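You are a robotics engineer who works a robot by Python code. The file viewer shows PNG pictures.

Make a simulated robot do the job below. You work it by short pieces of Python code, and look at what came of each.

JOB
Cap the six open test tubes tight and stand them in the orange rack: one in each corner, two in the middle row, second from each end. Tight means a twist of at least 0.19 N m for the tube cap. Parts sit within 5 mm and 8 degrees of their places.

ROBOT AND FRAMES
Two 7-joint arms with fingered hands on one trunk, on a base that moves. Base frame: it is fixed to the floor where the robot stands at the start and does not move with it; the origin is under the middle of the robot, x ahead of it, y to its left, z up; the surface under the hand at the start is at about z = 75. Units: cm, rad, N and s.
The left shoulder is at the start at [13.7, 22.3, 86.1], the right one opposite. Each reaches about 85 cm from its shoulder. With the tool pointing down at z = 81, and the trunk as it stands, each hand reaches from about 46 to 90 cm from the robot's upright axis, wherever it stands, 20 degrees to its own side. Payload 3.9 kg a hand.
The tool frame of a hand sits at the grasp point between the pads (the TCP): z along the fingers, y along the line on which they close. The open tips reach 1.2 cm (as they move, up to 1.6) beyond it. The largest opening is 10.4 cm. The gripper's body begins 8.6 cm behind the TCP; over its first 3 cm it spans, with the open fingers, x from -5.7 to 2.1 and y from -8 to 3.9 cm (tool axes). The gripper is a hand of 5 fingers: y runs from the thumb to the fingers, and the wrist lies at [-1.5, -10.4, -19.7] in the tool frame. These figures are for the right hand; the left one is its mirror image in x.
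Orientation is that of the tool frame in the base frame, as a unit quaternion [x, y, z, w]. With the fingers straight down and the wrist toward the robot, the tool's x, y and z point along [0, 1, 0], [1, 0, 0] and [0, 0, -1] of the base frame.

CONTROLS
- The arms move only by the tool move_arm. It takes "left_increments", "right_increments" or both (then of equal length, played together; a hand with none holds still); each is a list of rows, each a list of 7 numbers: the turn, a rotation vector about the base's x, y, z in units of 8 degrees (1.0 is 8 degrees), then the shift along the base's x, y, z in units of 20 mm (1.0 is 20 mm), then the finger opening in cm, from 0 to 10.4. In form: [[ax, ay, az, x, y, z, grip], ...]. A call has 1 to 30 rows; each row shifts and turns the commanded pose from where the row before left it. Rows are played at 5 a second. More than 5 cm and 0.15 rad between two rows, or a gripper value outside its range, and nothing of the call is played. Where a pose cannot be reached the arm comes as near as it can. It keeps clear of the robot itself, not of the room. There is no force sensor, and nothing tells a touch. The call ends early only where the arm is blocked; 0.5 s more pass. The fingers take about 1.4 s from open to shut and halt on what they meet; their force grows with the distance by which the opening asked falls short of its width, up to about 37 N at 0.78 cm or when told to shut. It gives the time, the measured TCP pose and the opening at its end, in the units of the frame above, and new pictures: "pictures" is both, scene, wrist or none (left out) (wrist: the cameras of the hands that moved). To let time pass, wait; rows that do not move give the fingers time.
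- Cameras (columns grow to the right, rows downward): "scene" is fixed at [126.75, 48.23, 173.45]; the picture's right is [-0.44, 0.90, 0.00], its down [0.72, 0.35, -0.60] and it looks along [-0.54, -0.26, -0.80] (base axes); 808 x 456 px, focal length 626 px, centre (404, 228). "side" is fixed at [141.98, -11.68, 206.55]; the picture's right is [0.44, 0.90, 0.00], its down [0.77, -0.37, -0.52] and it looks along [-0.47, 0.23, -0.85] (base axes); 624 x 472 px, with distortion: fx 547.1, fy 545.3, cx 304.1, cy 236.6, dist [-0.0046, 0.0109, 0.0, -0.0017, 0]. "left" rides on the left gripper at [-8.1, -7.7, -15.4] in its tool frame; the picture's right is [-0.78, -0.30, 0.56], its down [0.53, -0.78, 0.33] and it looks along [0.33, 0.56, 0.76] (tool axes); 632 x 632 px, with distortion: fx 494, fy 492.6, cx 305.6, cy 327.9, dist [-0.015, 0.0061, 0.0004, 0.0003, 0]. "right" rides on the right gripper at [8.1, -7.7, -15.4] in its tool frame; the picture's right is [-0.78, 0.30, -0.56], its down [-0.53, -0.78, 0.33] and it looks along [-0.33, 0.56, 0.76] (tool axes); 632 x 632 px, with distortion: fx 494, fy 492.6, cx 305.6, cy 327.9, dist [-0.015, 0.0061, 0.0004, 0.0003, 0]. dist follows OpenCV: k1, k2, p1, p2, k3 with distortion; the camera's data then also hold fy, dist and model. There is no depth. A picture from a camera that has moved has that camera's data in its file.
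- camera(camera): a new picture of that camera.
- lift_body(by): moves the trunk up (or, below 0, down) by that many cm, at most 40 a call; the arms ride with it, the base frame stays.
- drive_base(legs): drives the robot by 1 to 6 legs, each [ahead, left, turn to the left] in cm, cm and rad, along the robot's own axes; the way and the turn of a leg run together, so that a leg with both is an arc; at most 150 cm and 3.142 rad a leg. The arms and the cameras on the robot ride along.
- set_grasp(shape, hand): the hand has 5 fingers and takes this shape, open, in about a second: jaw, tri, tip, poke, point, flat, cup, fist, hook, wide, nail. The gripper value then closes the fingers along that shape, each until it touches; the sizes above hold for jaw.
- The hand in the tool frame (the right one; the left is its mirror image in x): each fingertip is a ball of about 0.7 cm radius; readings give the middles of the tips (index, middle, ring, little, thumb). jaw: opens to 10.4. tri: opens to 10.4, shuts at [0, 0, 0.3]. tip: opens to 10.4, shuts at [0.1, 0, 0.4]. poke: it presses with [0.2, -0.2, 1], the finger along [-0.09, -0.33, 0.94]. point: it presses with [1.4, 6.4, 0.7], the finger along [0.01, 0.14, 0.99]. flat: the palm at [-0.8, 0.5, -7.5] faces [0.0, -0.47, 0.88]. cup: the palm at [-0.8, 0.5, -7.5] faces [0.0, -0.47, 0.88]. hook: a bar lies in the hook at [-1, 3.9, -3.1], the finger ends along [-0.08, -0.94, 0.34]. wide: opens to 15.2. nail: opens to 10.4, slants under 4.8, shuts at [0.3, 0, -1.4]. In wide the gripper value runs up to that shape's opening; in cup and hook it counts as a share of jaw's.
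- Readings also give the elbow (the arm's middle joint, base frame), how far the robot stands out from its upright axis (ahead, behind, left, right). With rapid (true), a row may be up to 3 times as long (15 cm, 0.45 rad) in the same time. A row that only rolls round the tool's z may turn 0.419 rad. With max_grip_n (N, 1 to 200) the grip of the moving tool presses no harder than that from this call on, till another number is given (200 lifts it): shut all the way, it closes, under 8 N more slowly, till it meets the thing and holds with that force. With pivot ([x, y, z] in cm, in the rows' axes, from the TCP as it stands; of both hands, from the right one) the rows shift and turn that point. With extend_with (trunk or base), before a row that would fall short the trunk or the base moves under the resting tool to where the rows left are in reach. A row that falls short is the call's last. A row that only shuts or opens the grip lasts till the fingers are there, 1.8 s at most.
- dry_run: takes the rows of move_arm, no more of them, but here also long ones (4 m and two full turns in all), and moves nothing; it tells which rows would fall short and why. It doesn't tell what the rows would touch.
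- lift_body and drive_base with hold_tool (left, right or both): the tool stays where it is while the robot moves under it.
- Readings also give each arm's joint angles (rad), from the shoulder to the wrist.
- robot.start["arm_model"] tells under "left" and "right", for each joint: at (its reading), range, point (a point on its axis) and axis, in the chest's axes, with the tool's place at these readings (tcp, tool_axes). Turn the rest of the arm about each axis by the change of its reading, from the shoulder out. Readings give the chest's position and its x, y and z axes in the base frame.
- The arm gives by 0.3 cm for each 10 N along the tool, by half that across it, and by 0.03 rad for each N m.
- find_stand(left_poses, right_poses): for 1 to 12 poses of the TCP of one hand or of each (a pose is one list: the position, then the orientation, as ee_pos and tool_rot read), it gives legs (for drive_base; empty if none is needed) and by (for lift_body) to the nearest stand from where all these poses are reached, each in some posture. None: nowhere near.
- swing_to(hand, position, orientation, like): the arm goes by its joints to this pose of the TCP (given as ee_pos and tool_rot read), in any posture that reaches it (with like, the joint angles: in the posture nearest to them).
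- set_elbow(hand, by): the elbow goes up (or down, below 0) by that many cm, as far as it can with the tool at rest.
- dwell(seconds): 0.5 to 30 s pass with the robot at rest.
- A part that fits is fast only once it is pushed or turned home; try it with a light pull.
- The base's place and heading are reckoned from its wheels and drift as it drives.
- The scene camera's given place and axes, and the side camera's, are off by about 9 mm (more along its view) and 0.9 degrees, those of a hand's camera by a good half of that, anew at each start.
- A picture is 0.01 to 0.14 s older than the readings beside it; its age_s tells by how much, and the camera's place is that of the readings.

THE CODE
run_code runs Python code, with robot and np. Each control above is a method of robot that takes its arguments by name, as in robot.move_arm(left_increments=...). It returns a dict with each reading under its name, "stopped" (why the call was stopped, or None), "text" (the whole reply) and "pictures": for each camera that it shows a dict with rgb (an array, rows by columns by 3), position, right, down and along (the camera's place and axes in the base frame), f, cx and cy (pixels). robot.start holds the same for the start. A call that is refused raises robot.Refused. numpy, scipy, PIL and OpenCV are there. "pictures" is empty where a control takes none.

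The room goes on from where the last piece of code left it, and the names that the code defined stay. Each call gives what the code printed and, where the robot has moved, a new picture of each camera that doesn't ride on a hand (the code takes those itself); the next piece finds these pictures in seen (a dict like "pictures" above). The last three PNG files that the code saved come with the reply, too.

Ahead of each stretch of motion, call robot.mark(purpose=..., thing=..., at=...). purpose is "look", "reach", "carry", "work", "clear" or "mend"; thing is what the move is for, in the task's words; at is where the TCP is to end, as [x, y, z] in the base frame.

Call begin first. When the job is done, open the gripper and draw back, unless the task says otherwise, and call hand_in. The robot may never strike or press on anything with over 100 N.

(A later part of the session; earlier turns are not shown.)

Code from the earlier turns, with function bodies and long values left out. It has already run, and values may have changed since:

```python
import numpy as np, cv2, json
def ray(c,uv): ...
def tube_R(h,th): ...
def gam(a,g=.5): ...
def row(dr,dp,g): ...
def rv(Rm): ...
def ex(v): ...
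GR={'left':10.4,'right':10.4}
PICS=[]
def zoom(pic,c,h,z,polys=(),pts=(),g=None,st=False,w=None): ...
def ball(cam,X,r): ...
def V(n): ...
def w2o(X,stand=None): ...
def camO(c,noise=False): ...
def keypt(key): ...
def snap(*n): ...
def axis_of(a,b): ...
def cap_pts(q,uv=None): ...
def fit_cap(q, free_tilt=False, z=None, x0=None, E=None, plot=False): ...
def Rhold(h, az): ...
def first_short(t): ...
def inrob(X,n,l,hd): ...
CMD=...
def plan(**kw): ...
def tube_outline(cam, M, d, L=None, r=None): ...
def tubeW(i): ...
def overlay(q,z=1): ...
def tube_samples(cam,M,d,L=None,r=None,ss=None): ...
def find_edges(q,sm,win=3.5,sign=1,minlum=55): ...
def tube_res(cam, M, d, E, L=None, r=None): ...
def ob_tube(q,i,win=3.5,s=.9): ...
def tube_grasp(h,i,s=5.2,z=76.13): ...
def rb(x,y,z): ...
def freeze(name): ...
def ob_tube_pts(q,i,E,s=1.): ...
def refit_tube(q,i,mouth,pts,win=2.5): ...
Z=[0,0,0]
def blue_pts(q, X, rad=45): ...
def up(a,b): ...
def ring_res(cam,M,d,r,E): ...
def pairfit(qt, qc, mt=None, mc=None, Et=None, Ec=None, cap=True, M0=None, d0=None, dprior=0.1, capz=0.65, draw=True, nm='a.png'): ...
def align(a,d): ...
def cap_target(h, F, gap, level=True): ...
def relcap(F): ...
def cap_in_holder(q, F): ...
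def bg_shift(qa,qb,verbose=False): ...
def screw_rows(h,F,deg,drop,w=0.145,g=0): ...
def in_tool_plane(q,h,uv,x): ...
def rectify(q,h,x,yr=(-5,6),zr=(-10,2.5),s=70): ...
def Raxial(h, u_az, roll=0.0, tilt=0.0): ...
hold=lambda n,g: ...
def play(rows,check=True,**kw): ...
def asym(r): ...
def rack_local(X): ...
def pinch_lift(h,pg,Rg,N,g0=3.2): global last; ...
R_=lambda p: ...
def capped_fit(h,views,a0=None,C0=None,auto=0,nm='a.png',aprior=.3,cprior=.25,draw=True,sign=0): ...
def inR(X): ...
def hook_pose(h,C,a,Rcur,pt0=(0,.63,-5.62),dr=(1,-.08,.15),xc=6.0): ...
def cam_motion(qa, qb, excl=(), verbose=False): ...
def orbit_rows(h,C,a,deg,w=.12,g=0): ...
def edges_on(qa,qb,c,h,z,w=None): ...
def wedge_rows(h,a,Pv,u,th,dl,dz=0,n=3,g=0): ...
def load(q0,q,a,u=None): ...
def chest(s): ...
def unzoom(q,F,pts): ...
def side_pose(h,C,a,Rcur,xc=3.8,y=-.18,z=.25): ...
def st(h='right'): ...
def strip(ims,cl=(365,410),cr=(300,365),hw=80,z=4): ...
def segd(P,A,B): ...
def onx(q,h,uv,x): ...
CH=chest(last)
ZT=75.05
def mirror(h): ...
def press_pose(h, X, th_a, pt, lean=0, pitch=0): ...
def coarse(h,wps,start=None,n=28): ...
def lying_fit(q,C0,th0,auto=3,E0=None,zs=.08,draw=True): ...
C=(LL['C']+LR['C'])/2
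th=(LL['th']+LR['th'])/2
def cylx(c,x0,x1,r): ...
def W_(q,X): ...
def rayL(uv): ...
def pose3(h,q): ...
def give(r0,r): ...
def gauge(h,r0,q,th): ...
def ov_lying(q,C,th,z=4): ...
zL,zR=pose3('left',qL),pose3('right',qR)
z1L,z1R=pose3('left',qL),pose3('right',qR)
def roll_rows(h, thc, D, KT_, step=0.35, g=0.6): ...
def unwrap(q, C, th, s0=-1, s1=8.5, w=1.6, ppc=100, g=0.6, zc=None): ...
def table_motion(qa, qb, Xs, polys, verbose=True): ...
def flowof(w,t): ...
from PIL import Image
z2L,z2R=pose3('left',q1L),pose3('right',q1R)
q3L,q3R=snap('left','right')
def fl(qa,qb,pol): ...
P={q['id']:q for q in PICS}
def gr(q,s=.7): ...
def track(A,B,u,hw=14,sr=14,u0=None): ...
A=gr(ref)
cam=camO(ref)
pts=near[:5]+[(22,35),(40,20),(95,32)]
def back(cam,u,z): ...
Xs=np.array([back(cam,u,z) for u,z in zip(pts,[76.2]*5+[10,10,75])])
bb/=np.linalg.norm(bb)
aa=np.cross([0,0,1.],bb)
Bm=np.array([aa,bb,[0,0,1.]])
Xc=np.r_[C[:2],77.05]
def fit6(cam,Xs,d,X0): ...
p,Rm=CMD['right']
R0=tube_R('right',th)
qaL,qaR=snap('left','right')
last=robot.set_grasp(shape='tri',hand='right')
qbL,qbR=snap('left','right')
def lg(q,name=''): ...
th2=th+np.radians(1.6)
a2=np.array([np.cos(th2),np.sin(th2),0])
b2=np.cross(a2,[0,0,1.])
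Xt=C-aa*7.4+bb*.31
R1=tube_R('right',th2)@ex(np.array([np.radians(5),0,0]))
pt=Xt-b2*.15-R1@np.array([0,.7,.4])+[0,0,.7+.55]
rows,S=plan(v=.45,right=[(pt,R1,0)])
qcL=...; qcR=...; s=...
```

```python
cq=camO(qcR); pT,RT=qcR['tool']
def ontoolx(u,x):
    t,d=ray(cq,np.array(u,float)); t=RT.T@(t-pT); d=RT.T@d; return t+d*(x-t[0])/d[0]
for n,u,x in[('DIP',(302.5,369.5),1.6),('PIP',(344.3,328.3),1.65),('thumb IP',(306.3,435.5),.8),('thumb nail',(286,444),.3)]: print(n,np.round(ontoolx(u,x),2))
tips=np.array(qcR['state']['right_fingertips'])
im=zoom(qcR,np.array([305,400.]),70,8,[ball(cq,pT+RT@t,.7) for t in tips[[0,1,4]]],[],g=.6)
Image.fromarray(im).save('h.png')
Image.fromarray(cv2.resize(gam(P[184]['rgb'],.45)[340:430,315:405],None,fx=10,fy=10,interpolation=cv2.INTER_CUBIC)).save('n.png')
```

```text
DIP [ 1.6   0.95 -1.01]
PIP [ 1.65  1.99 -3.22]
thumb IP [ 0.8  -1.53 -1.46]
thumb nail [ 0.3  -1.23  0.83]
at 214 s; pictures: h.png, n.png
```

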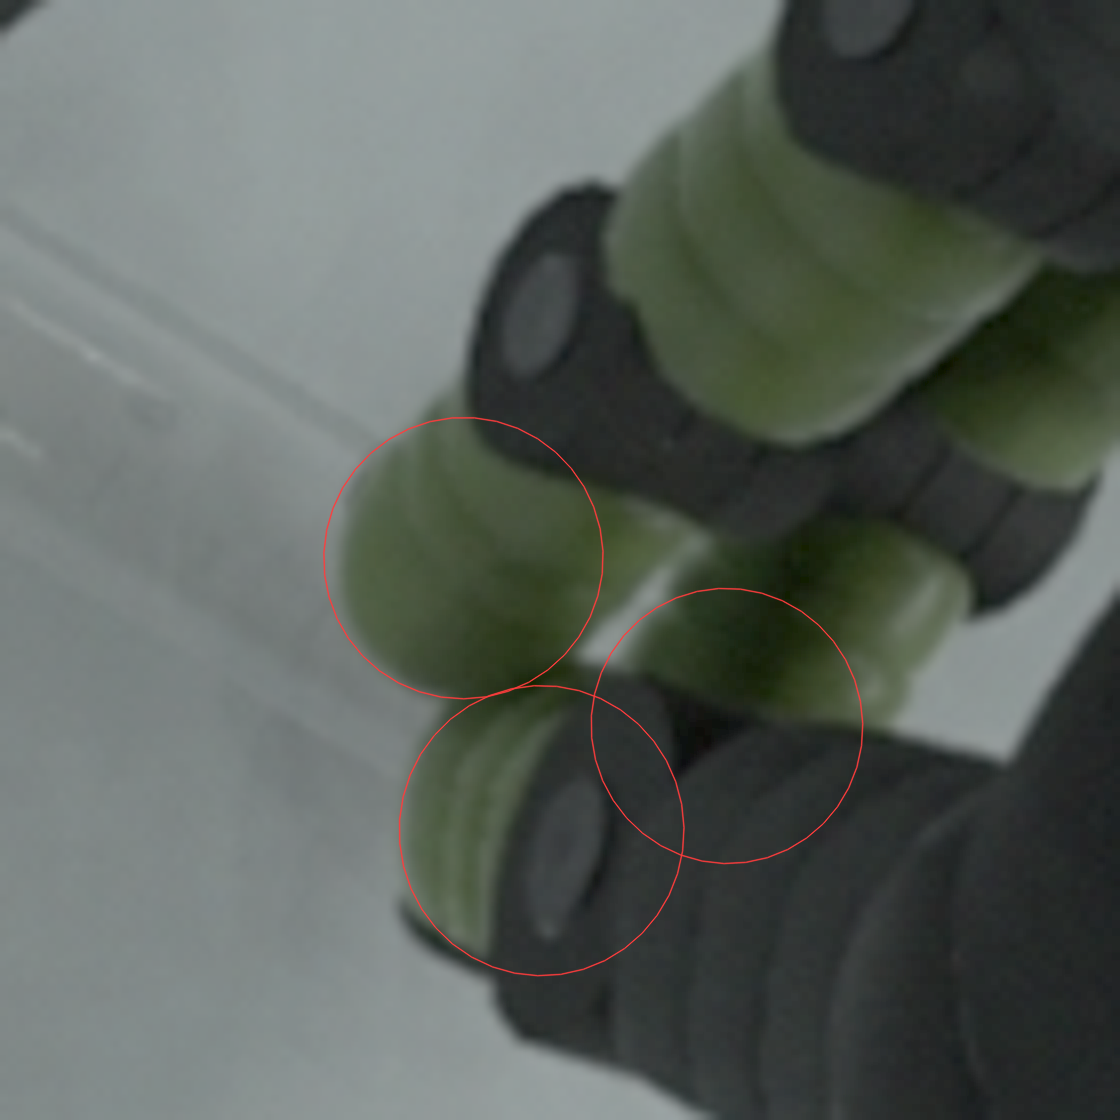

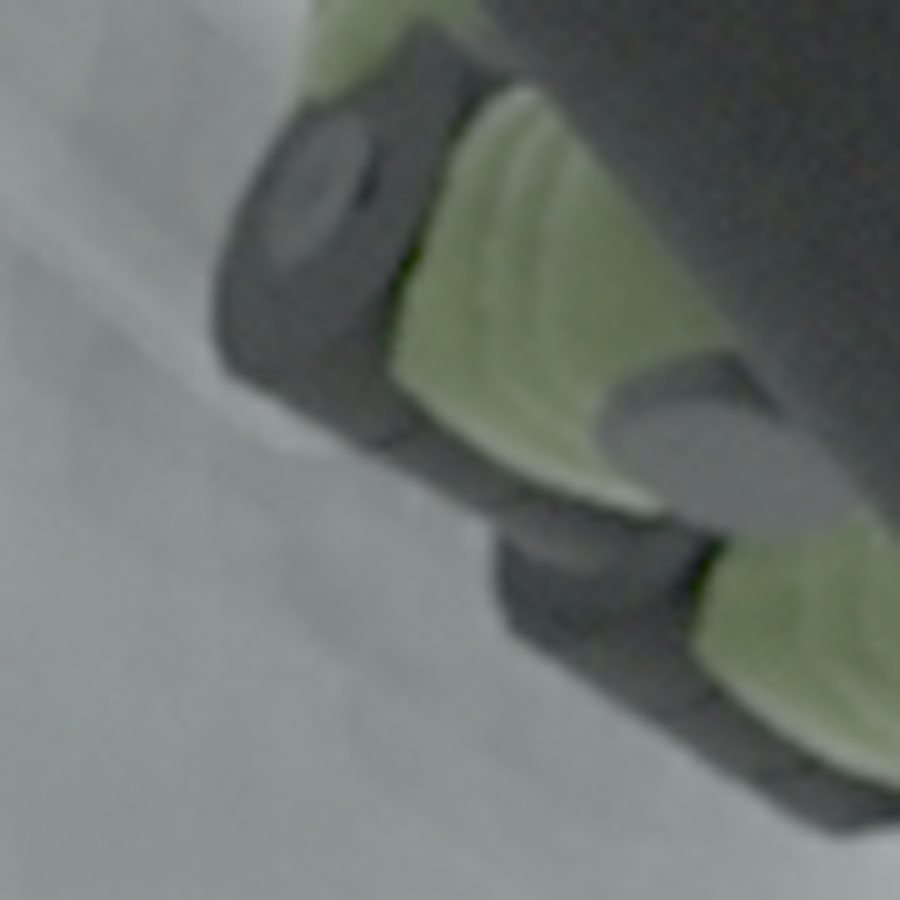

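```python
z3R=pose3('right',qcR)
robot.mark(purpose='work',thing='tube cap (tighten by rolling the tube on the table)',at=[float(v) for v in CMD['right'][0]+b2*.15+[0,0,-1.55]])
play({'right':[row(Z,b2*.12+[0,0,-.35],0),row(Z,b2*.03+[0,0,-.4],0),row(Z,[0,0,-.4],0),row(Z,[0,0,-.4],0)]},free=False)
qdL,qdR=snap('left','right'); s=qdR['state']; print(s['time'],s['right_fingertips'],s['right_grip_width'],s['right_ee_pos'],CMD['right'][0])
gauge('right',z3R,qdR,th); lg(qdL,'pressed')
Image.fromarray(np.concatenate([unwrap(q,C,th,s1=10) for q in (qcR,qdR)],0)).resize((1650,960)).save('u.png')
Image.fromarray(cv2.resize(gam(qdR['rgb'],.6)[250:550,130:430],None,fx=3,fy=3,interpolation=cv2.INTER_CUBIC)).save('h.png')
```

```text
right err [ 0.05  -0.034  0.381] [ 0.006 -0.    -0.001]
215.7 [[0.8, -0.11, 0.2], [-0.91, 0.0, 0.24], [-2.49, -0.5, -6.48], [-3.7, -0.6, -7.01], [0.03, -0.04, -0.01]] 0.0 [69.03, 18.57, 77.24] [68.98  18.604 76.859]
  right give mm (along, across, up) [-1.2 -0.8  3.7] turn mrad [-2.1 -0.2  1.1]
pressed left contact pt mm [-0.45 -2.67 -0.28] rot mrad [ 5.4 -7.3 -6. ] cost 3.0 [27.01, 9.71, 121.03]
at 216 s; pictures: scene, side, u.png, h.png
```

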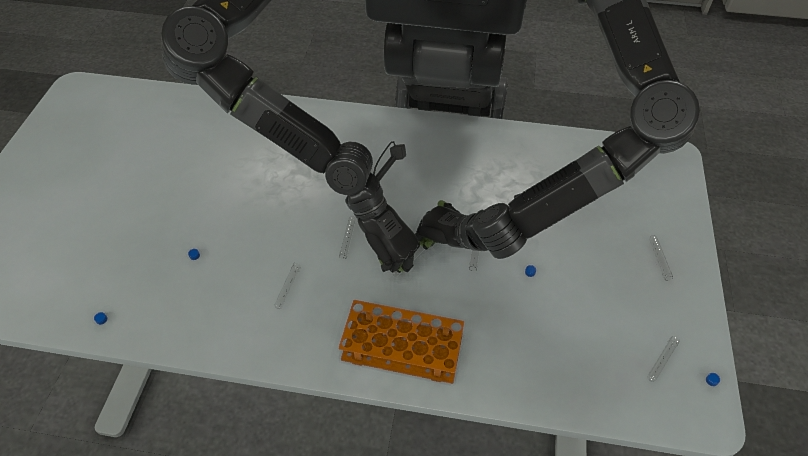

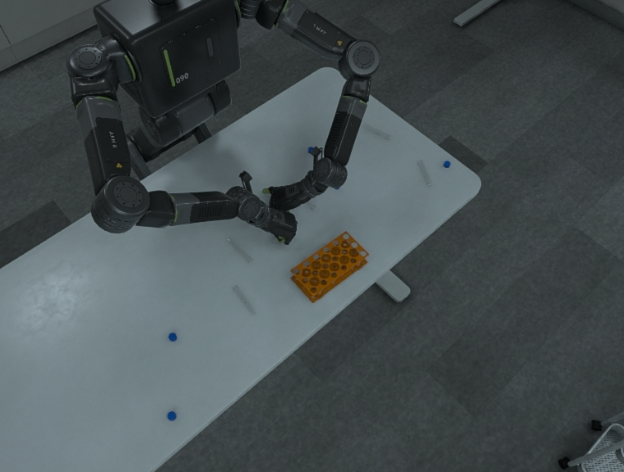

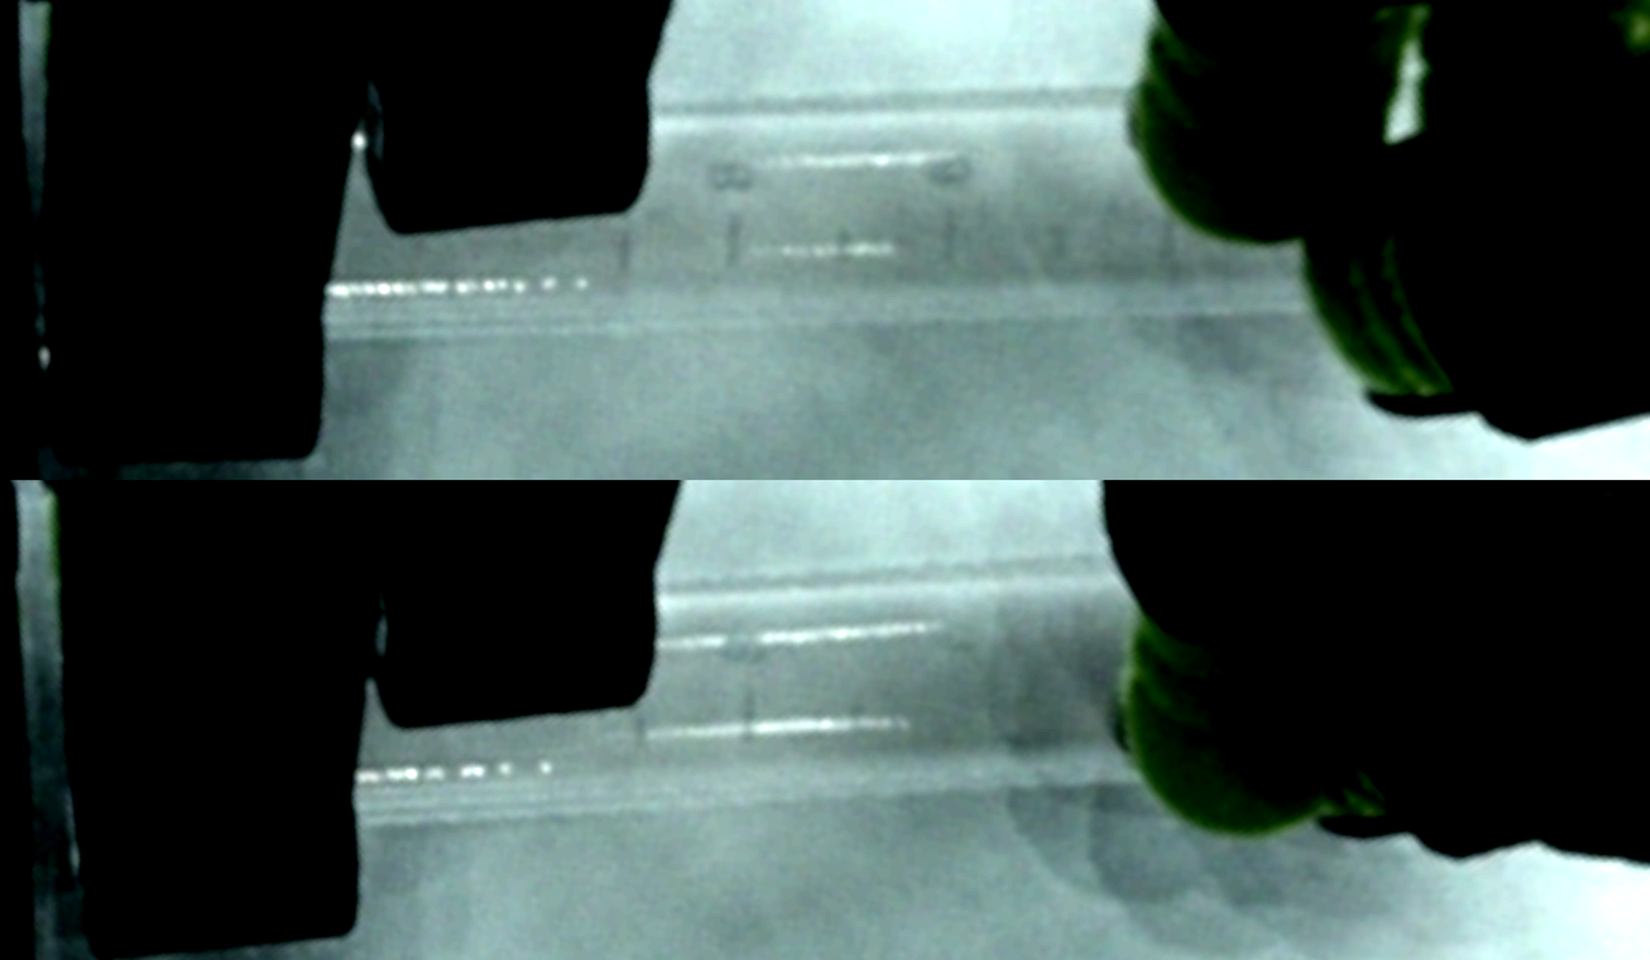

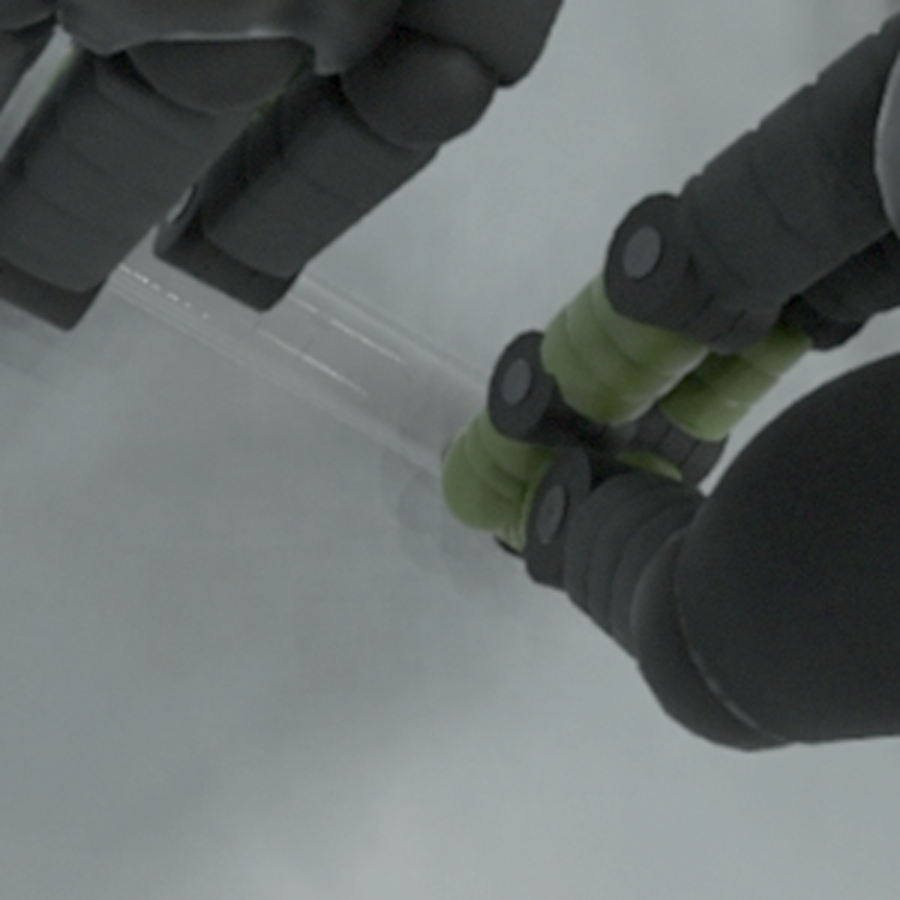

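```python
robot.mark(purpose='mend',thing='test tube (set the fingertips on its top)',at=[float(v) for v in CMD['right'][0]+[0,0,1.25]])
play({'right':[row(Z,[0,0,.6],0),row(Z,[0,0,.65],.6),row(Z,Z,.6),row(Z,Z,.6)]},free=False)
qeL,qeR=snap('left','right'); s=qeR['state']; print(s['time'],s['right_fingertips'],s['right_grip_width'],s['right_ee_pos'],CMD['right'][0])
lg(qeL,'up')
Image.fromarray(np.concatenate([unwrap(q,C,th,s1=10) for q in (qdR,qeR)],0)).resize((1650,960)).save('u.png')
```

```text
right err [ 0.06   0.096 -0.069] [0.005 0.002 0.001]
217.1 [[0.85, 1.01, 0.37], [-0.89, 1.0, 0.41], [-2.59, -0.67, -5.6], [-3.75, -0.75, -6.29], [-0.02, -1.16, 0.31]] 0.52 [69.04, 18.7, 78.04] [68.98  18.604 78.109]
up left contact pt mm [-0.79 -2.2  -0.45] rot mrad [ 6.7 -7.4 -6.1] cost 4.3 [27.05, 9.76, 120.99]
at 217 s; pictures: scene, side, u.png
```

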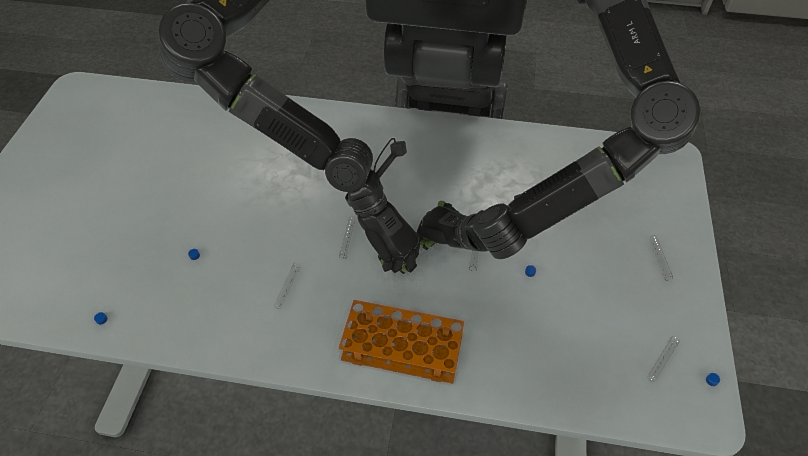

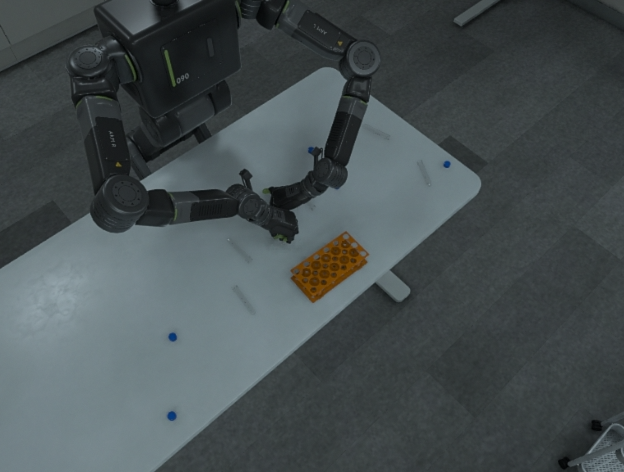

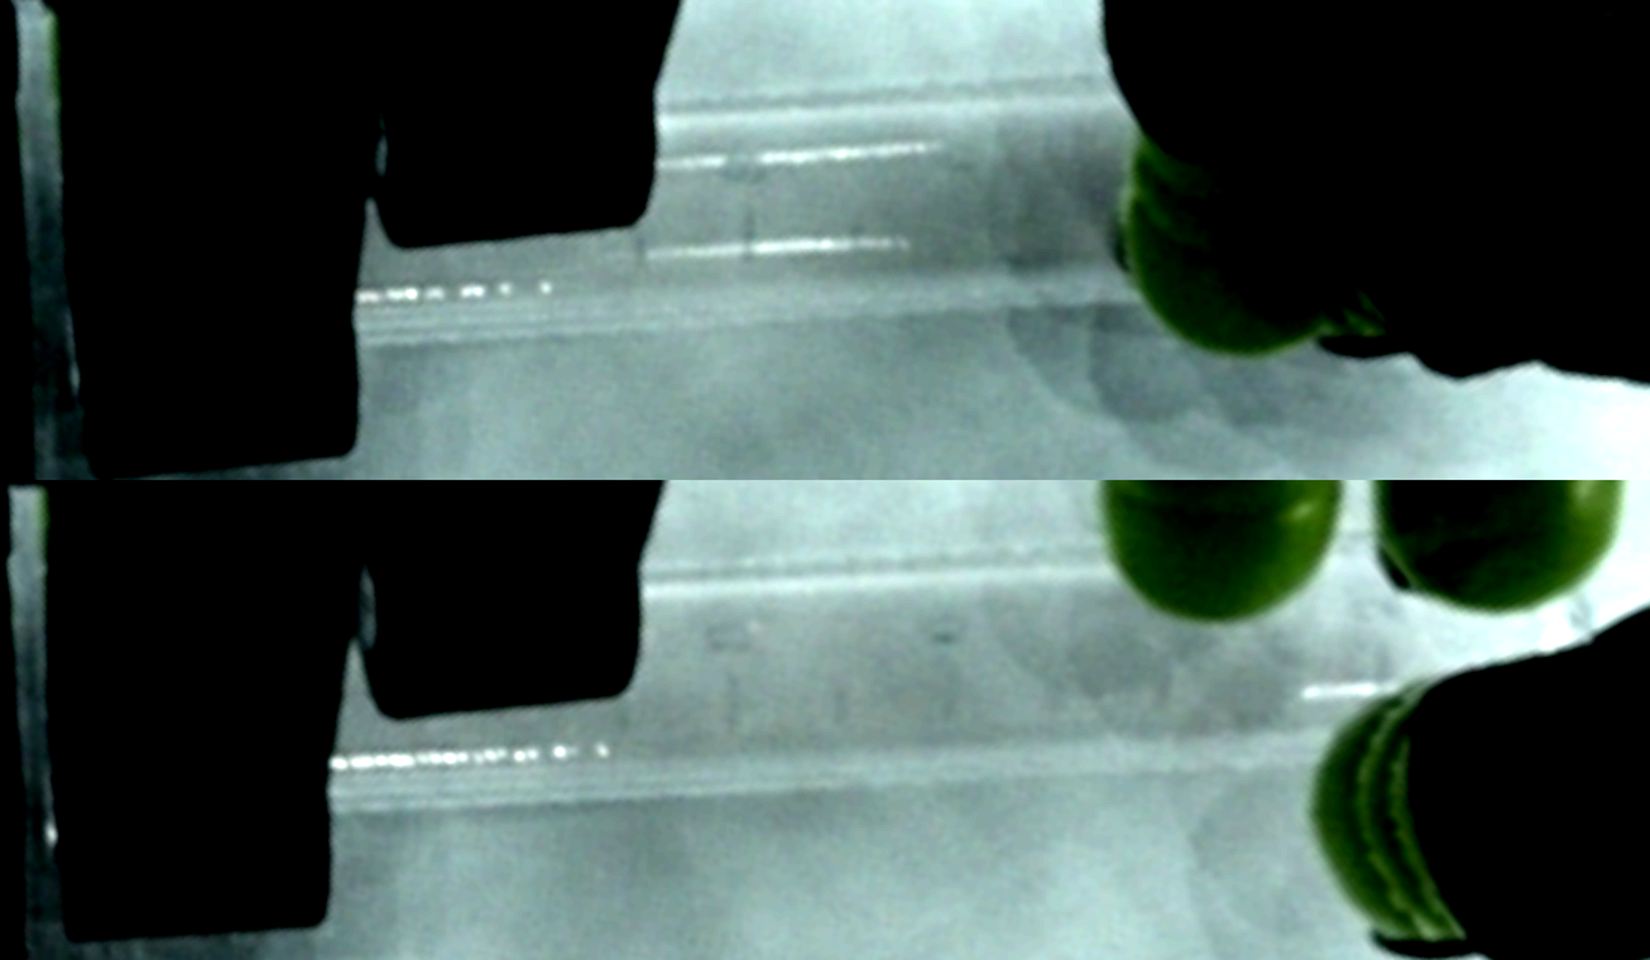

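```python
z3R=pose3('right',qeR)
robot.mark(purpose='work',thing='tube cap (tighten by rolling the tube on the table)',at=[float(v) for v in CMD['right'][0]+b2*.3+[0,0,-1.5]])
play({'right':[row(Z,-b2*.42+[0,0,-.1],.6),row(Z,-b2*.05+[0,0,-.4],.6),row(Z,[0,0,-.5],.6),row(Z,[0,0,-.5],.6)]},free=False)
qfL,qfR=snap('left','right'); s=qfR['state']; print(s['time'],s['right_fingertips'],s['right_grip_width'],s['right_ee_pos'],CMD['right'][0])
gauge('right',z3R,qfR,th); lg(qfL,'pressed')
tp=np.array(s['right_fingertips']); pT,RT=qfR['tool']; ballb=((pT+RT@tp[:2].mean(0))-C)@bb; print('ball b',ballb,'z',(pT+RT@tp[:2].mean(0))[2])
ims=[unwrap(qeR,C,th,s1=10),unwrap(qfR,C,th,s1=10)]
if abs(ballb-.4)<.4:
    play({'right':[row(Z,b2*.25,.6)]*3},free=False)
    qgL,qgR=snap('left','right'); s=qgR['state']; print(s['time'],s['right_fingertips'],s['right_grip_width'],s['right_ee_pos'],CMD['right'][0])
    gauge('right',z3R,qgR,th); lg(qgL,'rolled'); ims.append(unwrap(qgR,C,th,s1=10))
    tp=np.array(s['right_fingertips']); pT,RT=qgR['tool']; print('ball b',((pT+RT@tp[:2].mean(0))-C)@bb)
Image.fromarray(np.concatenate(ims,0)).resize((1650,480*len(ims))).save('u.png')
```

```text
right err [0.119 0.565 1.001] [ 0.016 -0.001  0.005]
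218.4 [[0.8, 0.5, 0.22], [-0.91, 0.8, 0.33], [-2.44, -0.73, -5.41], [-3.74, -0.77, -6.13], [-0.02, -1.16, 0.31]] 0.56 [68.96, 18.72, 77.61] [68.841 18.155 76.609]
  right give mm (along, across, up) [ 0.9  4.1 10.1] turn mrad [-9.1  0.3  2.4]
pressed left contact pt mm [-0.82 -2.53 -0.28] rot mrad [ 5.5 -7.3 -5.4] cost 2.3 [26.99, 9.78, 121.11]
ball b 0.3348119832084649 z 77.34961325450826
   right err [-0.153  0.199  0.021] [0.001 0.003 0.001]
219.6 [[1.06, 2.0, 0.69], [-0.86, 1.61, 0.76], [-2.44, -0.73, -5.41], [-3.74, -0.77, -6.13], [0.05, -1.18, 0.21]] 0.46 [68.91, 19.07, 76.63] [69.063 18.871 76.609]
  right give mm (along, across, up) [2.  0.5 0.6] turn mrad [3.5 0.9 0.9]
rolled left contact pt mm [-1.28 -1.71 -0.52] rot mrad [ 7.2 -6.3 -5. ] cost 2.4 [27.09, 9.84, 121.03]
ball b 1.8277794443953597
at 220 s; pictures: scene, side, u.png
```

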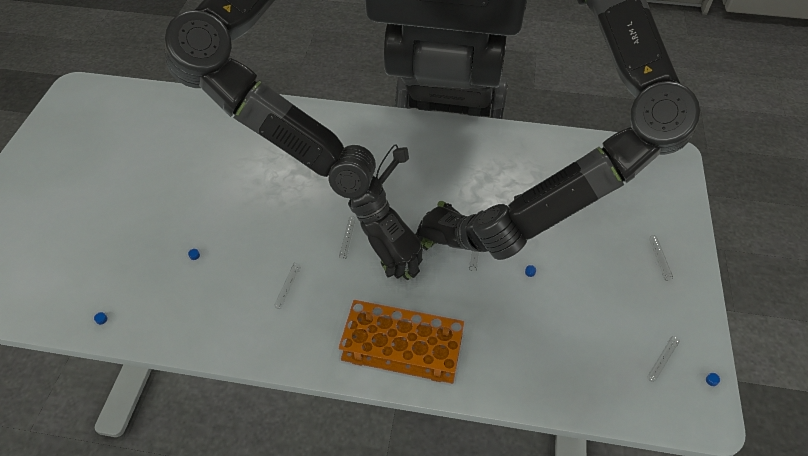

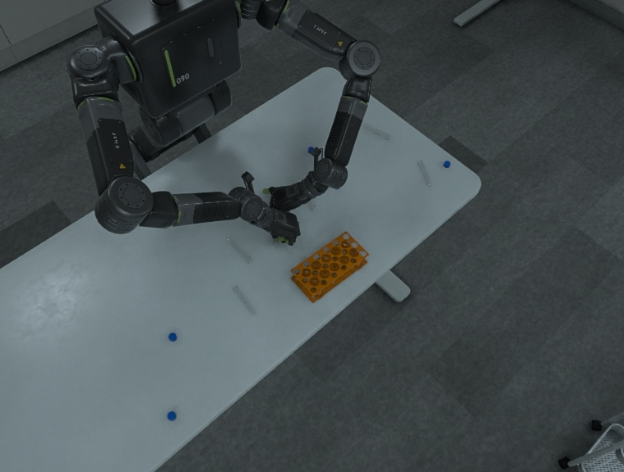

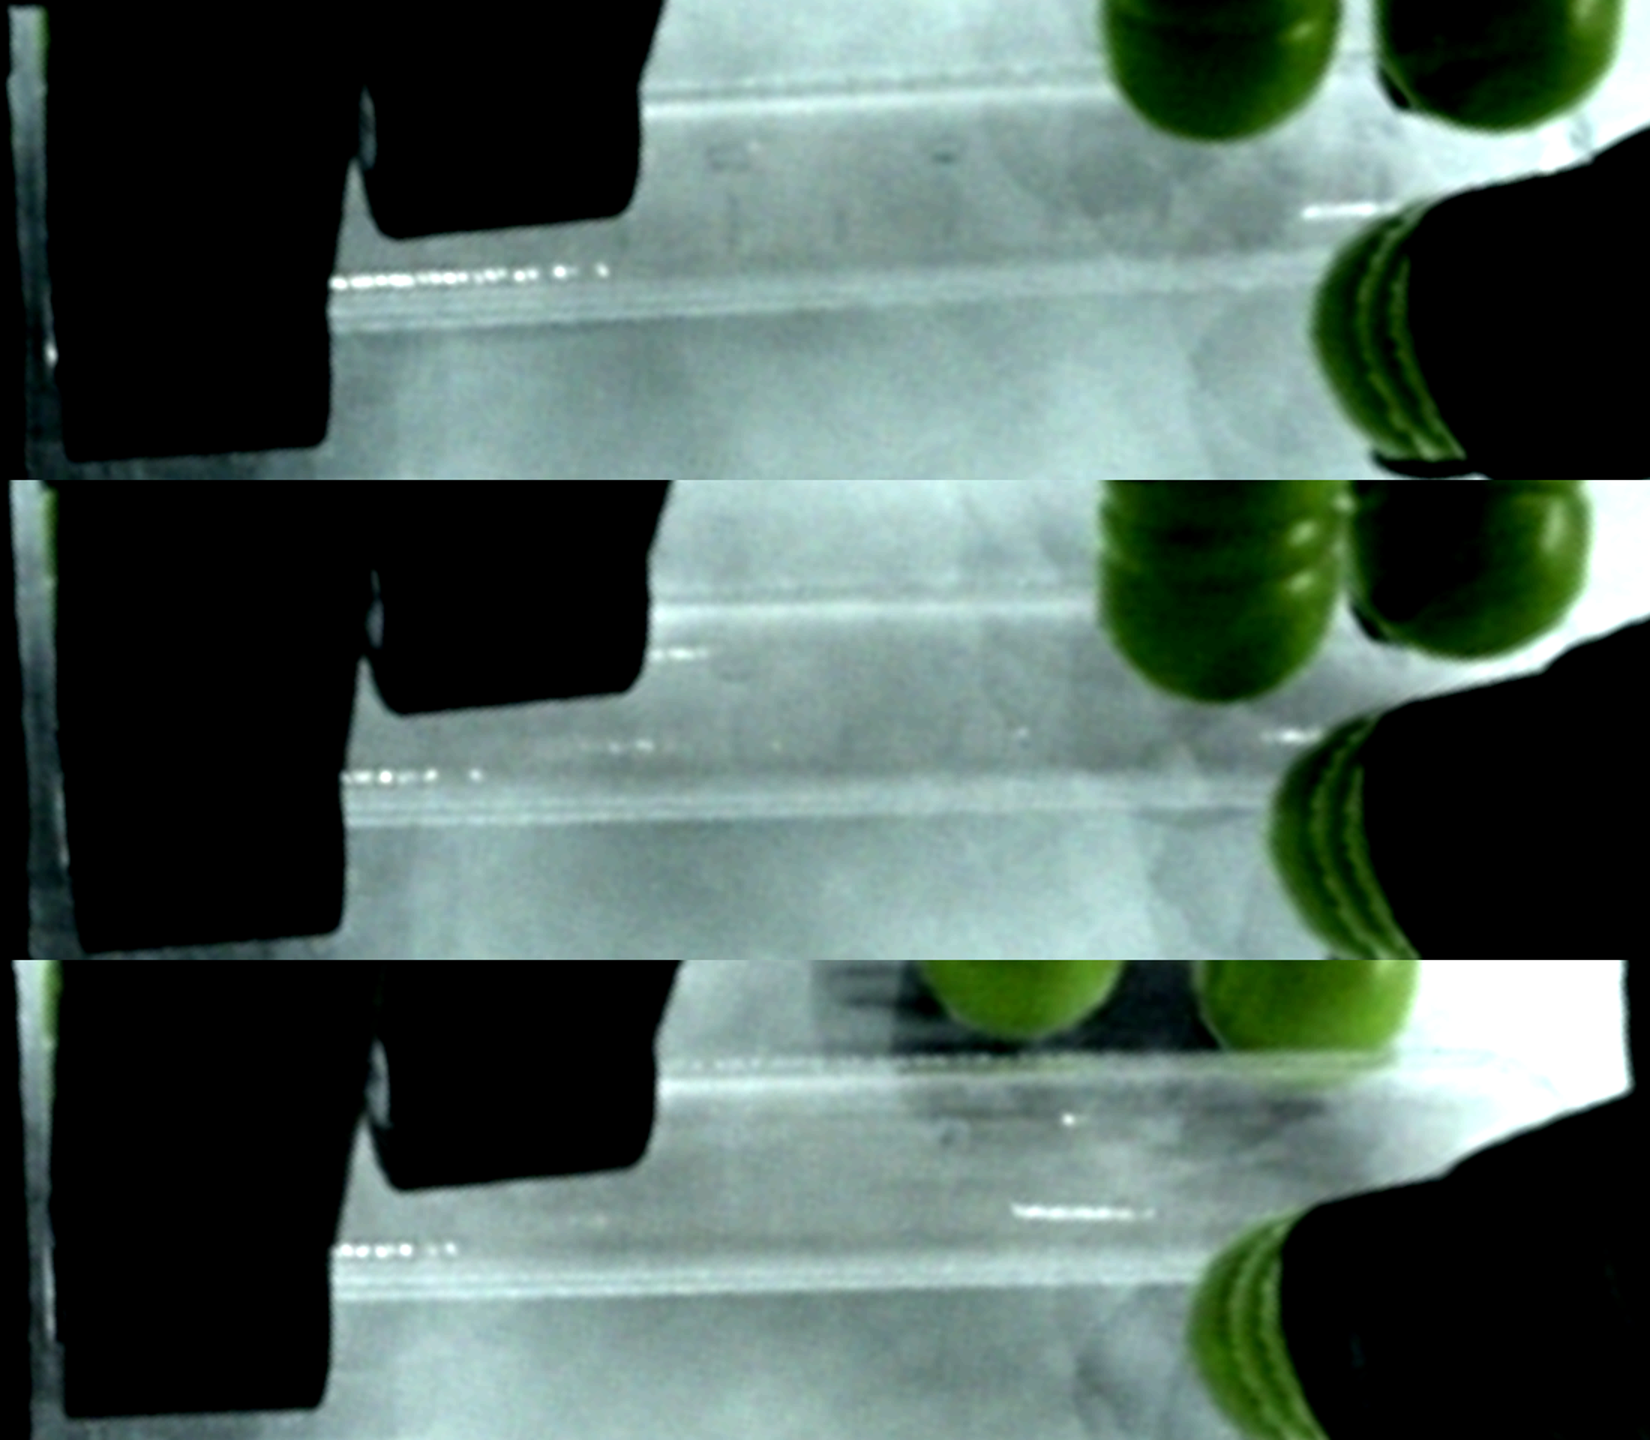

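```python
P={q['id']:q for q in PICS}
print([(q['id'],q['name'][0],q['state']['time']) for q in PICS if q['id']>=195])
print(CH)
for k,v in dict(zL=zL,z1L=z1L,z2L=z2L,zR=zR,z1R=z1R,z2R=z2R,z3R=z3R).items(): print(k,np.round(v['cp'],3),np.round(v['p'],2))
print(CMD['left'][0],CMD['right'][0])
for i in [175,179,181,183,189,191,195,qaL['id'],qeL['id'],qfL['id'],qgL['id']]:
    s=P[i]['state']; print(i,s['left_joint angles'],s['left_elbow'],s['chest position'],s['chest axes'][2])
for i in [176,180,182,184,190,192,196,qeR['id'],qfR['id'],qgR['id']]:
    s=P[i]['state']; print(i,s['right_joint angles'],s['right_elbow'])
Image.fromarray(np.concatenate([gam(P[176]['rgb'],.6),gam(qeR['rgb'],.6),gam(P[175]['rgb'],.6)],1)).save('h.png')
```

```text
[(195, 'l', 206.6), (196, 'r', 206.6), (197, 'l', 208.9), (198, 'r', 208.9), (199, 'l', 209.8), (200, 'r', 209.8), (201, 'l', 212.0), (202, 'r', 212.0), (203, 'l', 212.0), (204, 'r', 212.0), (205, 'l', 214.3), (206, 'r', 214.3), (207, 'l', 215.7), (208, 'r', 215.7), (209, 'l', 217.1), (210, 'r', 217.1), (211, 'l', 218.4), (212, 'r', 218.4), (213, 'l', 219.6), (214, 'r', 219.6)]
(array([ 27.32,   9.69, 121.02]), array([[ 0.965, -0.261,  0.019],
       [ 0.261,  0.965,  0.004],
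       [-0.019,  0.001,  1.   ]]))
zL [59.79  23.625 74.31 ] [59.81 23.55 74.33]
z1L [59.79  23.625 72.69 ] [59.79 23.45 73.8 ]
z2L [59.79  23.625 72.24 ] [59.88 23.46 73.7 ]
zR [69.988 15.998 74.048] [69.89 16.08 74.07]
z1R [69.988 15.998 72.368] [70.15 16.31 73.69]
z2R [70.524 17.164 71.818] [70.58 17.37 73.61]
z3R [68.98  18.604 78.109] [69.07 18.69 78.08]
[59.79  23.625 72.24 ] [69.063 18.871 76.609]
175 [1.168, 0.527, -1.878, 1.482, 2.154, -0.852, -1.639] [46.78, 53.41, 108.24] [27.32, 9.83, 120.87] [0.0192, 0.0051, 0.9998]
179 [1.148, 0.518, -1.88, 1.454, 2.178, -0.834, -1.695] [46.6, 53.46, 108.07] [26.88, 9.75, 121.01] [0.0151, 0.0041, 0.9999]
181 [1.147, 0.524, -1.876, 1.452, 2.18, -0.834, -1.698] [46.55, 53.6, 107.85] [26.86, 9.74, 121.01] [0.015, 0.004, 0.9999]
183 [1.147, 0.525, -1.876, 1.454, 2.182, -0.834, -1.696] [46.59, 53.43, 108.1] [26.87, 9.76, 121.01] [0.0151, 0.0041, 0.9999]
189 [1.136, 0.524, -1.866, 1.447, 2.183, -0.836, -1.714] [46.5, 53.19, 107.57] [26.73, 9.69, 121.04] [0.0134, 0.0038, 0.9999]
191 [1.134, 0.524, -1.862, 1.442, 2.187, -0.84, -1.714] [46.29, 53.47, 107.87] [26.77, 9.71, 121.03] [0.0137, 0.004, 0.9999]
195 [1.133, 0.527, -1.862, 1.443, 2.189, -0.84, -1.716] [46.54, 53.4, 107.57] [26.72, 9.7, 121.03] [0.0133, 0.0039, 0.9999]
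197 [1.138, 0.524, -1.869, 1.456, 2.18, -0.833, -1.707] [46.48, 53.28, 107.74] [26.95, 9.73, 121.07] [0.0158, 0.0048, 0.9999]
209 [1.138, 0.522, -1.869, 1.452, 2.18, -0.833, -1.707] [46.86, 53.26, 107.79] [27.05, 9.76, 120.99] [0.016, 0.0048, 0.9999]
211 [1.138, 0.518, -1.869, 1.449, 2.182, -0.834, -1.707] [46.56, 53.08, 107.82] [26.99, 9.78, 121.11] [0.0147, 0.0046, 0.9999]
213 [1.14, 0.522, -1.868, 1.452, 2.182, -0.834, -1.705] [46.87, 53.44, 107.72] [27.09, 9.84, 121.03] [0.0164, 0.005, 0.9999]
176 [1.126, 0.639, -1.906, 1.773, -2.777, 0.503, -2.328] [65.14, -21.75, 107.98]
180 [1.065, 0.642, -1.852, 1.737, -2.796, 0.466, -2.361] [64.18, -21.89, 106.88]
182 [1.091, 0.628, -1.878, 1.714, -2.763, 0.428, -2.388] [64.36, -21.37, 107.21]
184 [1.131, 0.604, -1.922, 1.686, -2.714, 0.382, -2.424] [65.23, -20.7, 107.78]
190 [1.131, 0.597, -1.922, 1.67, -2.709, 0.37, -2.426] [65.19, -20.54, 108.06]
192 [1.161, 0.571, -1.955, 1.648, -2.67, 0.342, -2.443] [65.79, -19.6, 108.08]
196 [1.159, 0.574, -1.955, 1.649, -2.672, 0.337, -2.443] [65.66, -19.75, 108.53]
210 [1.4, 0.476, -2.068, 1.749, -2.274, 0.546, -2.459] [68.42, -16.0, 114.27]
212 [1.381, 0.48, -2.065, 1.74, -2.297, 0.534, -2.456] [68.1, -16.14, 113.82]
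214 [1.367, 0.454, -2.068, 1.709, -2.29, 0.534, -2.459] [68.38, -15.63, 113.39]
at 220 s; pictures: h.png
```

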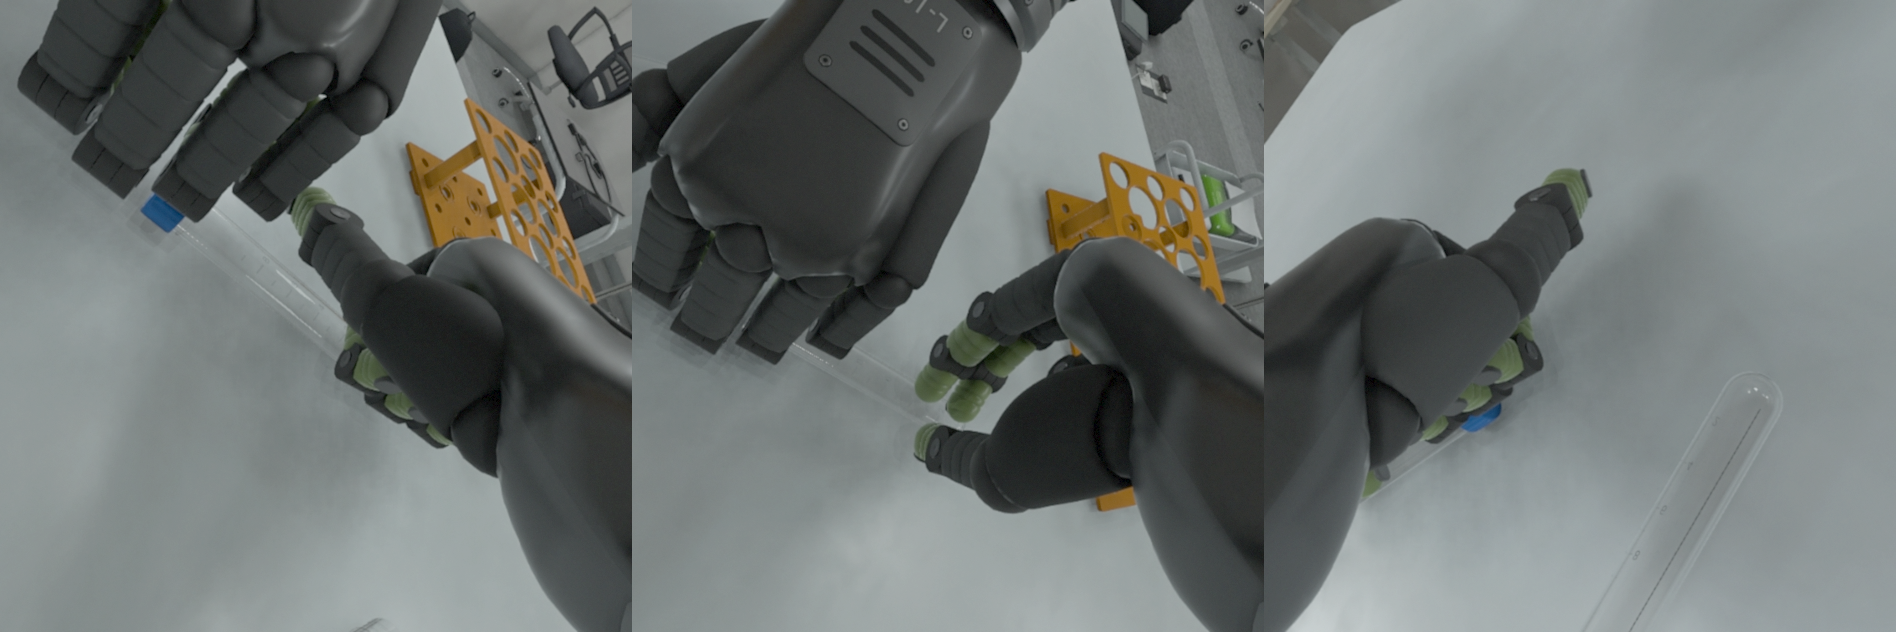

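```python
rk=V('rack')
def rack_depth(cam,u):
    t,d=ray(cam,np.array(u,float))
    return t,d
def feats(qa):
    A=cv2.cvtColor(gam(qa['rgb'],.7),cv2.COLOR_RGB2GRAY); m=np.zeros(A.shape,np.uint8)
    cv2.fillPoly(m,[np.array([[400,135],[440,8],[624,8],[624,290],[595,280],[520,240],[470,228],[435,238]],np.int32)],255)
    p=cv2.goodFeaturesToTrack(A,200,.02,6,mask=m,blockSize=5)[:,0]+.5; cam=camO(qa); X=[];U=[]
    H0=w2o(keypt(('H',0,0))); H1=w2o(keypt(('H',5,0))); H2=w2o(keypt(('H',0,2))); e1=(H1-H0)/np.linalg.norm(H1-H0); e2=(H2-H0)/np.linalg.norm(H2-H0)
    for u in p:
        t,d=ray(cam,u); col=qa['rgb'][int(u[1])-5:int(u[1])+6,int(u[0])-5:int(u[0])+6].reshape(-1,3).astype(float); org=((col[:,0]-col[:,2])>25).mean()
        Y=t+d*(H0[2]-.1-t[2])/d[2]; s1,s2=(Y-H0)@e1,(Y-H0)@e2; top=(-1.8<s1<19 and -1.8<s2<8.6)
        if org>.15:
            if top and (s2<1.5 or s1<.8) : X.append(Y); U.append(u)
            elif not top and s2<-2.5: X.append(t+d*(75.45-t[2])/d[2]); U.append(u)
        elif org==0:
            Yt=t+d*(75-t[2])/d[2]
            if Yt[0]*.963+Yt[1]*.269>101: X.append(t+d*min(400,(20-t[2])/d[2])); U.append(u)
    return np.array(U),np.array(X)
def rmove(qa,qb):
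    U,X=feats(qa); A=cv2.cvtColor(gam(qa['rgb'],.7),cv2.COLOR_RGB2GRAY); B=cv2.cvtColor(gam(qb['rgb'],.7),cv2.COLOR_RGB2GRAY)
    kw=dict(winSize=(15,15),maxLevel=3,criteria=(3,50,.001)); p=(U-.5).astype(np.float32)[:,None]
    p2,s1,_=cv2.calcOpticalFlowPyrLK(A,B,p,None,**kw); p3,s2,_=cv2.calcOpticalFlowPyrLK(B,A,p2,None,**kw); ok=(s1[:,0]>0)&(s2[:,0]>0)&(np.linalg.norm(p3-p,axis=2)[:,0]<.2)
    s=fit6(camO(qa),X[ok],(p2-p)[ok,0],qa['tool'][0]); sd=np.sqrt(np.diag(np.linalg.inv(s.jac.T@s.jac)))
    return s.x,sd,ok.sum(),np.median(np.abs(s.fun))*.15
chainR=[176,178,180,182,184,190,192,196]; MR={176:np.zeros(6)}
for i,j in list(zip(chainR,chainR[1:]))+[(210,212),(212,214),(210,214)]:
    x,sd,n,r=rmove(P[i],P[j]); print(i,j,'mm',np.round(Bm@x[3:],2),'mrad',np.round(Bm@x[:3],1),'sd',np.round(sd,2),n,round(r,2),'| reading',np.round(Bm@(P[j]['tool'][0]-P[i]['tool'][0])*10,1),np.round(Bm@rv(P[j]['tool'][1]@P[i]['tool'][1].T)*1e3,1))
    MR[(i,j)]=x
```

```text
Traceback (most recent call last):
  File "code141", line 28, in <module>
    x,sd,n,r=rmove(P[i],P[j]); print(i,j,'mm',np.round(Bm@x[3:],2),'mrad',np.round(Bm@x[:3],1),'sd',np.round(sd,2),n,round(r,2),'| reading',np.round(Bm@(P[j]['tool'][0]-P[i]['tool'][0])*10,1),np.round(Bm@rv(P[j]['tool'][1]@P[i]['tool'][1].T)*1e3,1))
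             ~~~~~^^^^^^^^^^^
  File "code141", line 21, in rmove
    U,X=feats(qa); A=cv2.cvtColor(gam(qa['rgb'],.7),cv2.COLOR_RGB2GRAY); B=cv2.cvtColor(gam(qb['rgb'],.7),cv2.COLOR_RGB2GRAY)
        ~~~~~^^^^
  File "code141", line 9, in feats
    H0=w2o(keypt(('H',0,0))); H1=w2o(keypt(('H',5,0))); H2=w2o(keypt(('H',0,2))); e1=(H1-H0)/np.linalg.norm(H1-H0); e2=(H2-H0)/np.linalg.norm(H2-H0)
           ~~~~~^^^^^^^^^^^
  File "code17", line 32, in keypt
    if key[0] in 'HB': return pt(key,zt,V(key[3] if len(key)>3 else 'rack'),None,None,None)
                              ~~^^^^^^^^^^^^^^^^^^^^^^^^^^^^^^^^^^^^^^^^^^^^^^^^^^^^^^^^^^^
TypeError: 'numpy.ndarray' object is not callable
at 220 s; pictures: none, as the robot has not moved
```

```python
import linecache, re, ast
files=sorted([k for k in linecache.cache if re.fullmatch(r'code\d+',k)],key=lambda k:int(k[4:]))
print(len(files),files[:3],files[-12:])
DEFS={}
for k in files:
    src=''.join(linecache.getlines(k))
    try: tr=ast.parse(src)
    except Exception: continue
    for n in tr.body:
        if isinstance(n,ast.FunctionDef): DEFS.setdefault(n.name,[]).append((k,ast.get_source_segment(src,n)))
print([(n,[k for k,_ in v]) for n,v in DEFS.items() if not callable(globals().get(n))])
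print([(n,[k for k,_ in v]) for n,v in DEFS.items() if len(v)>1 and int(v[-1][0][4:])>=131])
# globals that helpers use and that recent pieces assigned
asg=set()
for k in files:
    if int(k[4:])>=131:
        try:
            for n in ast.walk(ast.parse(''.join(linecache.getlines(k)))):
                if isinstance(n,ast.Name) and isinstance(n.ctx,ast.Store): asg.add(n.id)
        except Exception: pass
import dis,types
def gl(co):
    s={i.argval for i in dis.get_instructions(co) if i.opname=='LOAD_GLOBAL'}
    for c in co.co_consts:
        if isinstance(c,types.CodeType): s|=gl(c)
    return s
for n,v in DEFS.items():
    f_=globals().get(n)
    if isinstance(f_,types.FunctionType) and int(v[-1][0][4:])<131:
        u_=gl(f_.__code__)&asg-{'last'}
        if u_: print(n,v[-1][0],u_)
```

```text
143 ['code0', 'code1', 'code2'] ['code131', 'code132', 'code133', 'code134', 'code135', 'code136', 'code137', 'code138', 'code139', 'code140', 'code141', 'code142']
[('pt', ['code4']), ('gl', ['code142'])]
[('track', ['code109', 'code131'])]
res code4 {'pt'}
hole code6 {'pt'}
keypt code17 {'pt'}
flowof code126 {'X', 'P0'}
at 220 s; pictures: none, as the robot has not moved
```

```python
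exec(compile(DEFS['pt'][-1][1],'restore_pt','exec'))
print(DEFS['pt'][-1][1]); print(w2o(keypt(('H',0,0))))
def guard():
    for n,v in DEFS.items():
        if n!='gl' and not callable(globals().get(n)): print('CLASH',n)
MR={}
for i,j in list(zip(chainR,chainR[1:]))+[(210,212),(212,214),(210,214)]:
    x,sd,n_,r_=rmove(P[i],P[j]); print(i,j,'mm',np.round(Bm@x[3:],2),'mrad',np.round(Bm@x[:3],1),'sd',np.round(sd,2),n_,round(r_,2),'| reading',np.round(Bm@(P[j]['tool'][0]-P[i]['tool'][0])*10,1),np.round(Bm@rv(P[j]['tool'][1]@P[i]['tool'][1].T)*1e3,1))
    MR[(i,j)]=x
```

```text
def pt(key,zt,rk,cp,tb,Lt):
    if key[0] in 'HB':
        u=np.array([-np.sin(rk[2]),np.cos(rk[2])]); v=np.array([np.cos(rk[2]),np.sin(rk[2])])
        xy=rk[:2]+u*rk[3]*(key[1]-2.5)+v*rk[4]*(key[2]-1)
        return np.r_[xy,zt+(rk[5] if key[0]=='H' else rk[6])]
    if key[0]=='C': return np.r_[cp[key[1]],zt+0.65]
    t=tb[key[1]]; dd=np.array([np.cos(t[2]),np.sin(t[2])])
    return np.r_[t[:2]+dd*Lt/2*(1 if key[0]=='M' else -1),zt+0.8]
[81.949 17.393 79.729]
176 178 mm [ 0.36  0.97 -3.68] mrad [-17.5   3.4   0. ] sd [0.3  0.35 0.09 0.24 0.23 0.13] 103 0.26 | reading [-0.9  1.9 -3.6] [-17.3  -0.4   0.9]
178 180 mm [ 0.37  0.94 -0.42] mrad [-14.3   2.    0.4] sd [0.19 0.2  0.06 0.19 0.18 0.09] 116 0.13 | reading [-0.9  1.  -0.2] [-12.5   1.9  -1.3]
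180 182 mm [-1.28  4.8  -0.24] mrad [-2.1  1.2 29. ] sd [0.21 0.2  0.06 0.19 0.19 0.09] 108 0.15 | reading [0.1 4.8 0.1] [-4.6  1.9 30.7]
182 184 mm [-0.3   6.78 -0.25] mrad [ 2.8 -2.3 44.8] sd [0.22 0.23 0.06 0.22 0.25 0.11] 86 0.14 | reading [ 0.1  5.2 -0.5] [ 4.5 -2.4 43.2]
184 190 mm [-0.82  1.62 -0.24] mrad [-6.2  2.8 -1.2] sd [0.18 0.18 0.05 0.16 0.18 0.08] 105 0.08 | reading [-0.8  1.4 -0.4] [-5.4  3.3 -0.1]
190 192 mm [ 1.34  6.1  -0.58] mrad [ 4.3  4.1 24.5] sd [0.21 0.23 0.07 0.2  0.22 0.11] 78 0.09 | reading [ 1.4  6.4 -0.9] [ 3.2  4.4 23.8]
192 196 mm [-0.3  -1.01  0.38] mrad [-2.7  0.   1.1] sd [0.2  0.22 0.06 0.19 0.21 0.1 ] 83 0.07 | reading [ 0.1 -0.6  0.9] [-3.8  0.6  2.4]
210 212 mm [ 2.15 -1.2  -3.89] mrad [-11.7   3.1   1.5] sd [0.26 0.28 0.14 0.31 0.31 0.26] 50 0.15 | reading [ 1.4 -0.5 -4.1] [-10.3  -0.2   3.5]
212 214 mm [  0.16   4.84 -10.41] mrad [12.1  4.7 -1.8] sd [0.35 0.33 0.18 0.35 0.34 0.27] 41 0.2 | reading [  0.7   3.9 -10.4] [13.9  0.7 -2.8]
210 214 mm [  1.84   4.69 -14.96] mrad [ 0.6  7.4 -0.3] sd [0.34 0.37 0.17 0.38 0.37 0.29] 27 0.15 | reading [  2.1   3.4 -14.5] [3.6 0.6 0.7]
at 220 s; pictures: none, as the robot has not moved
```

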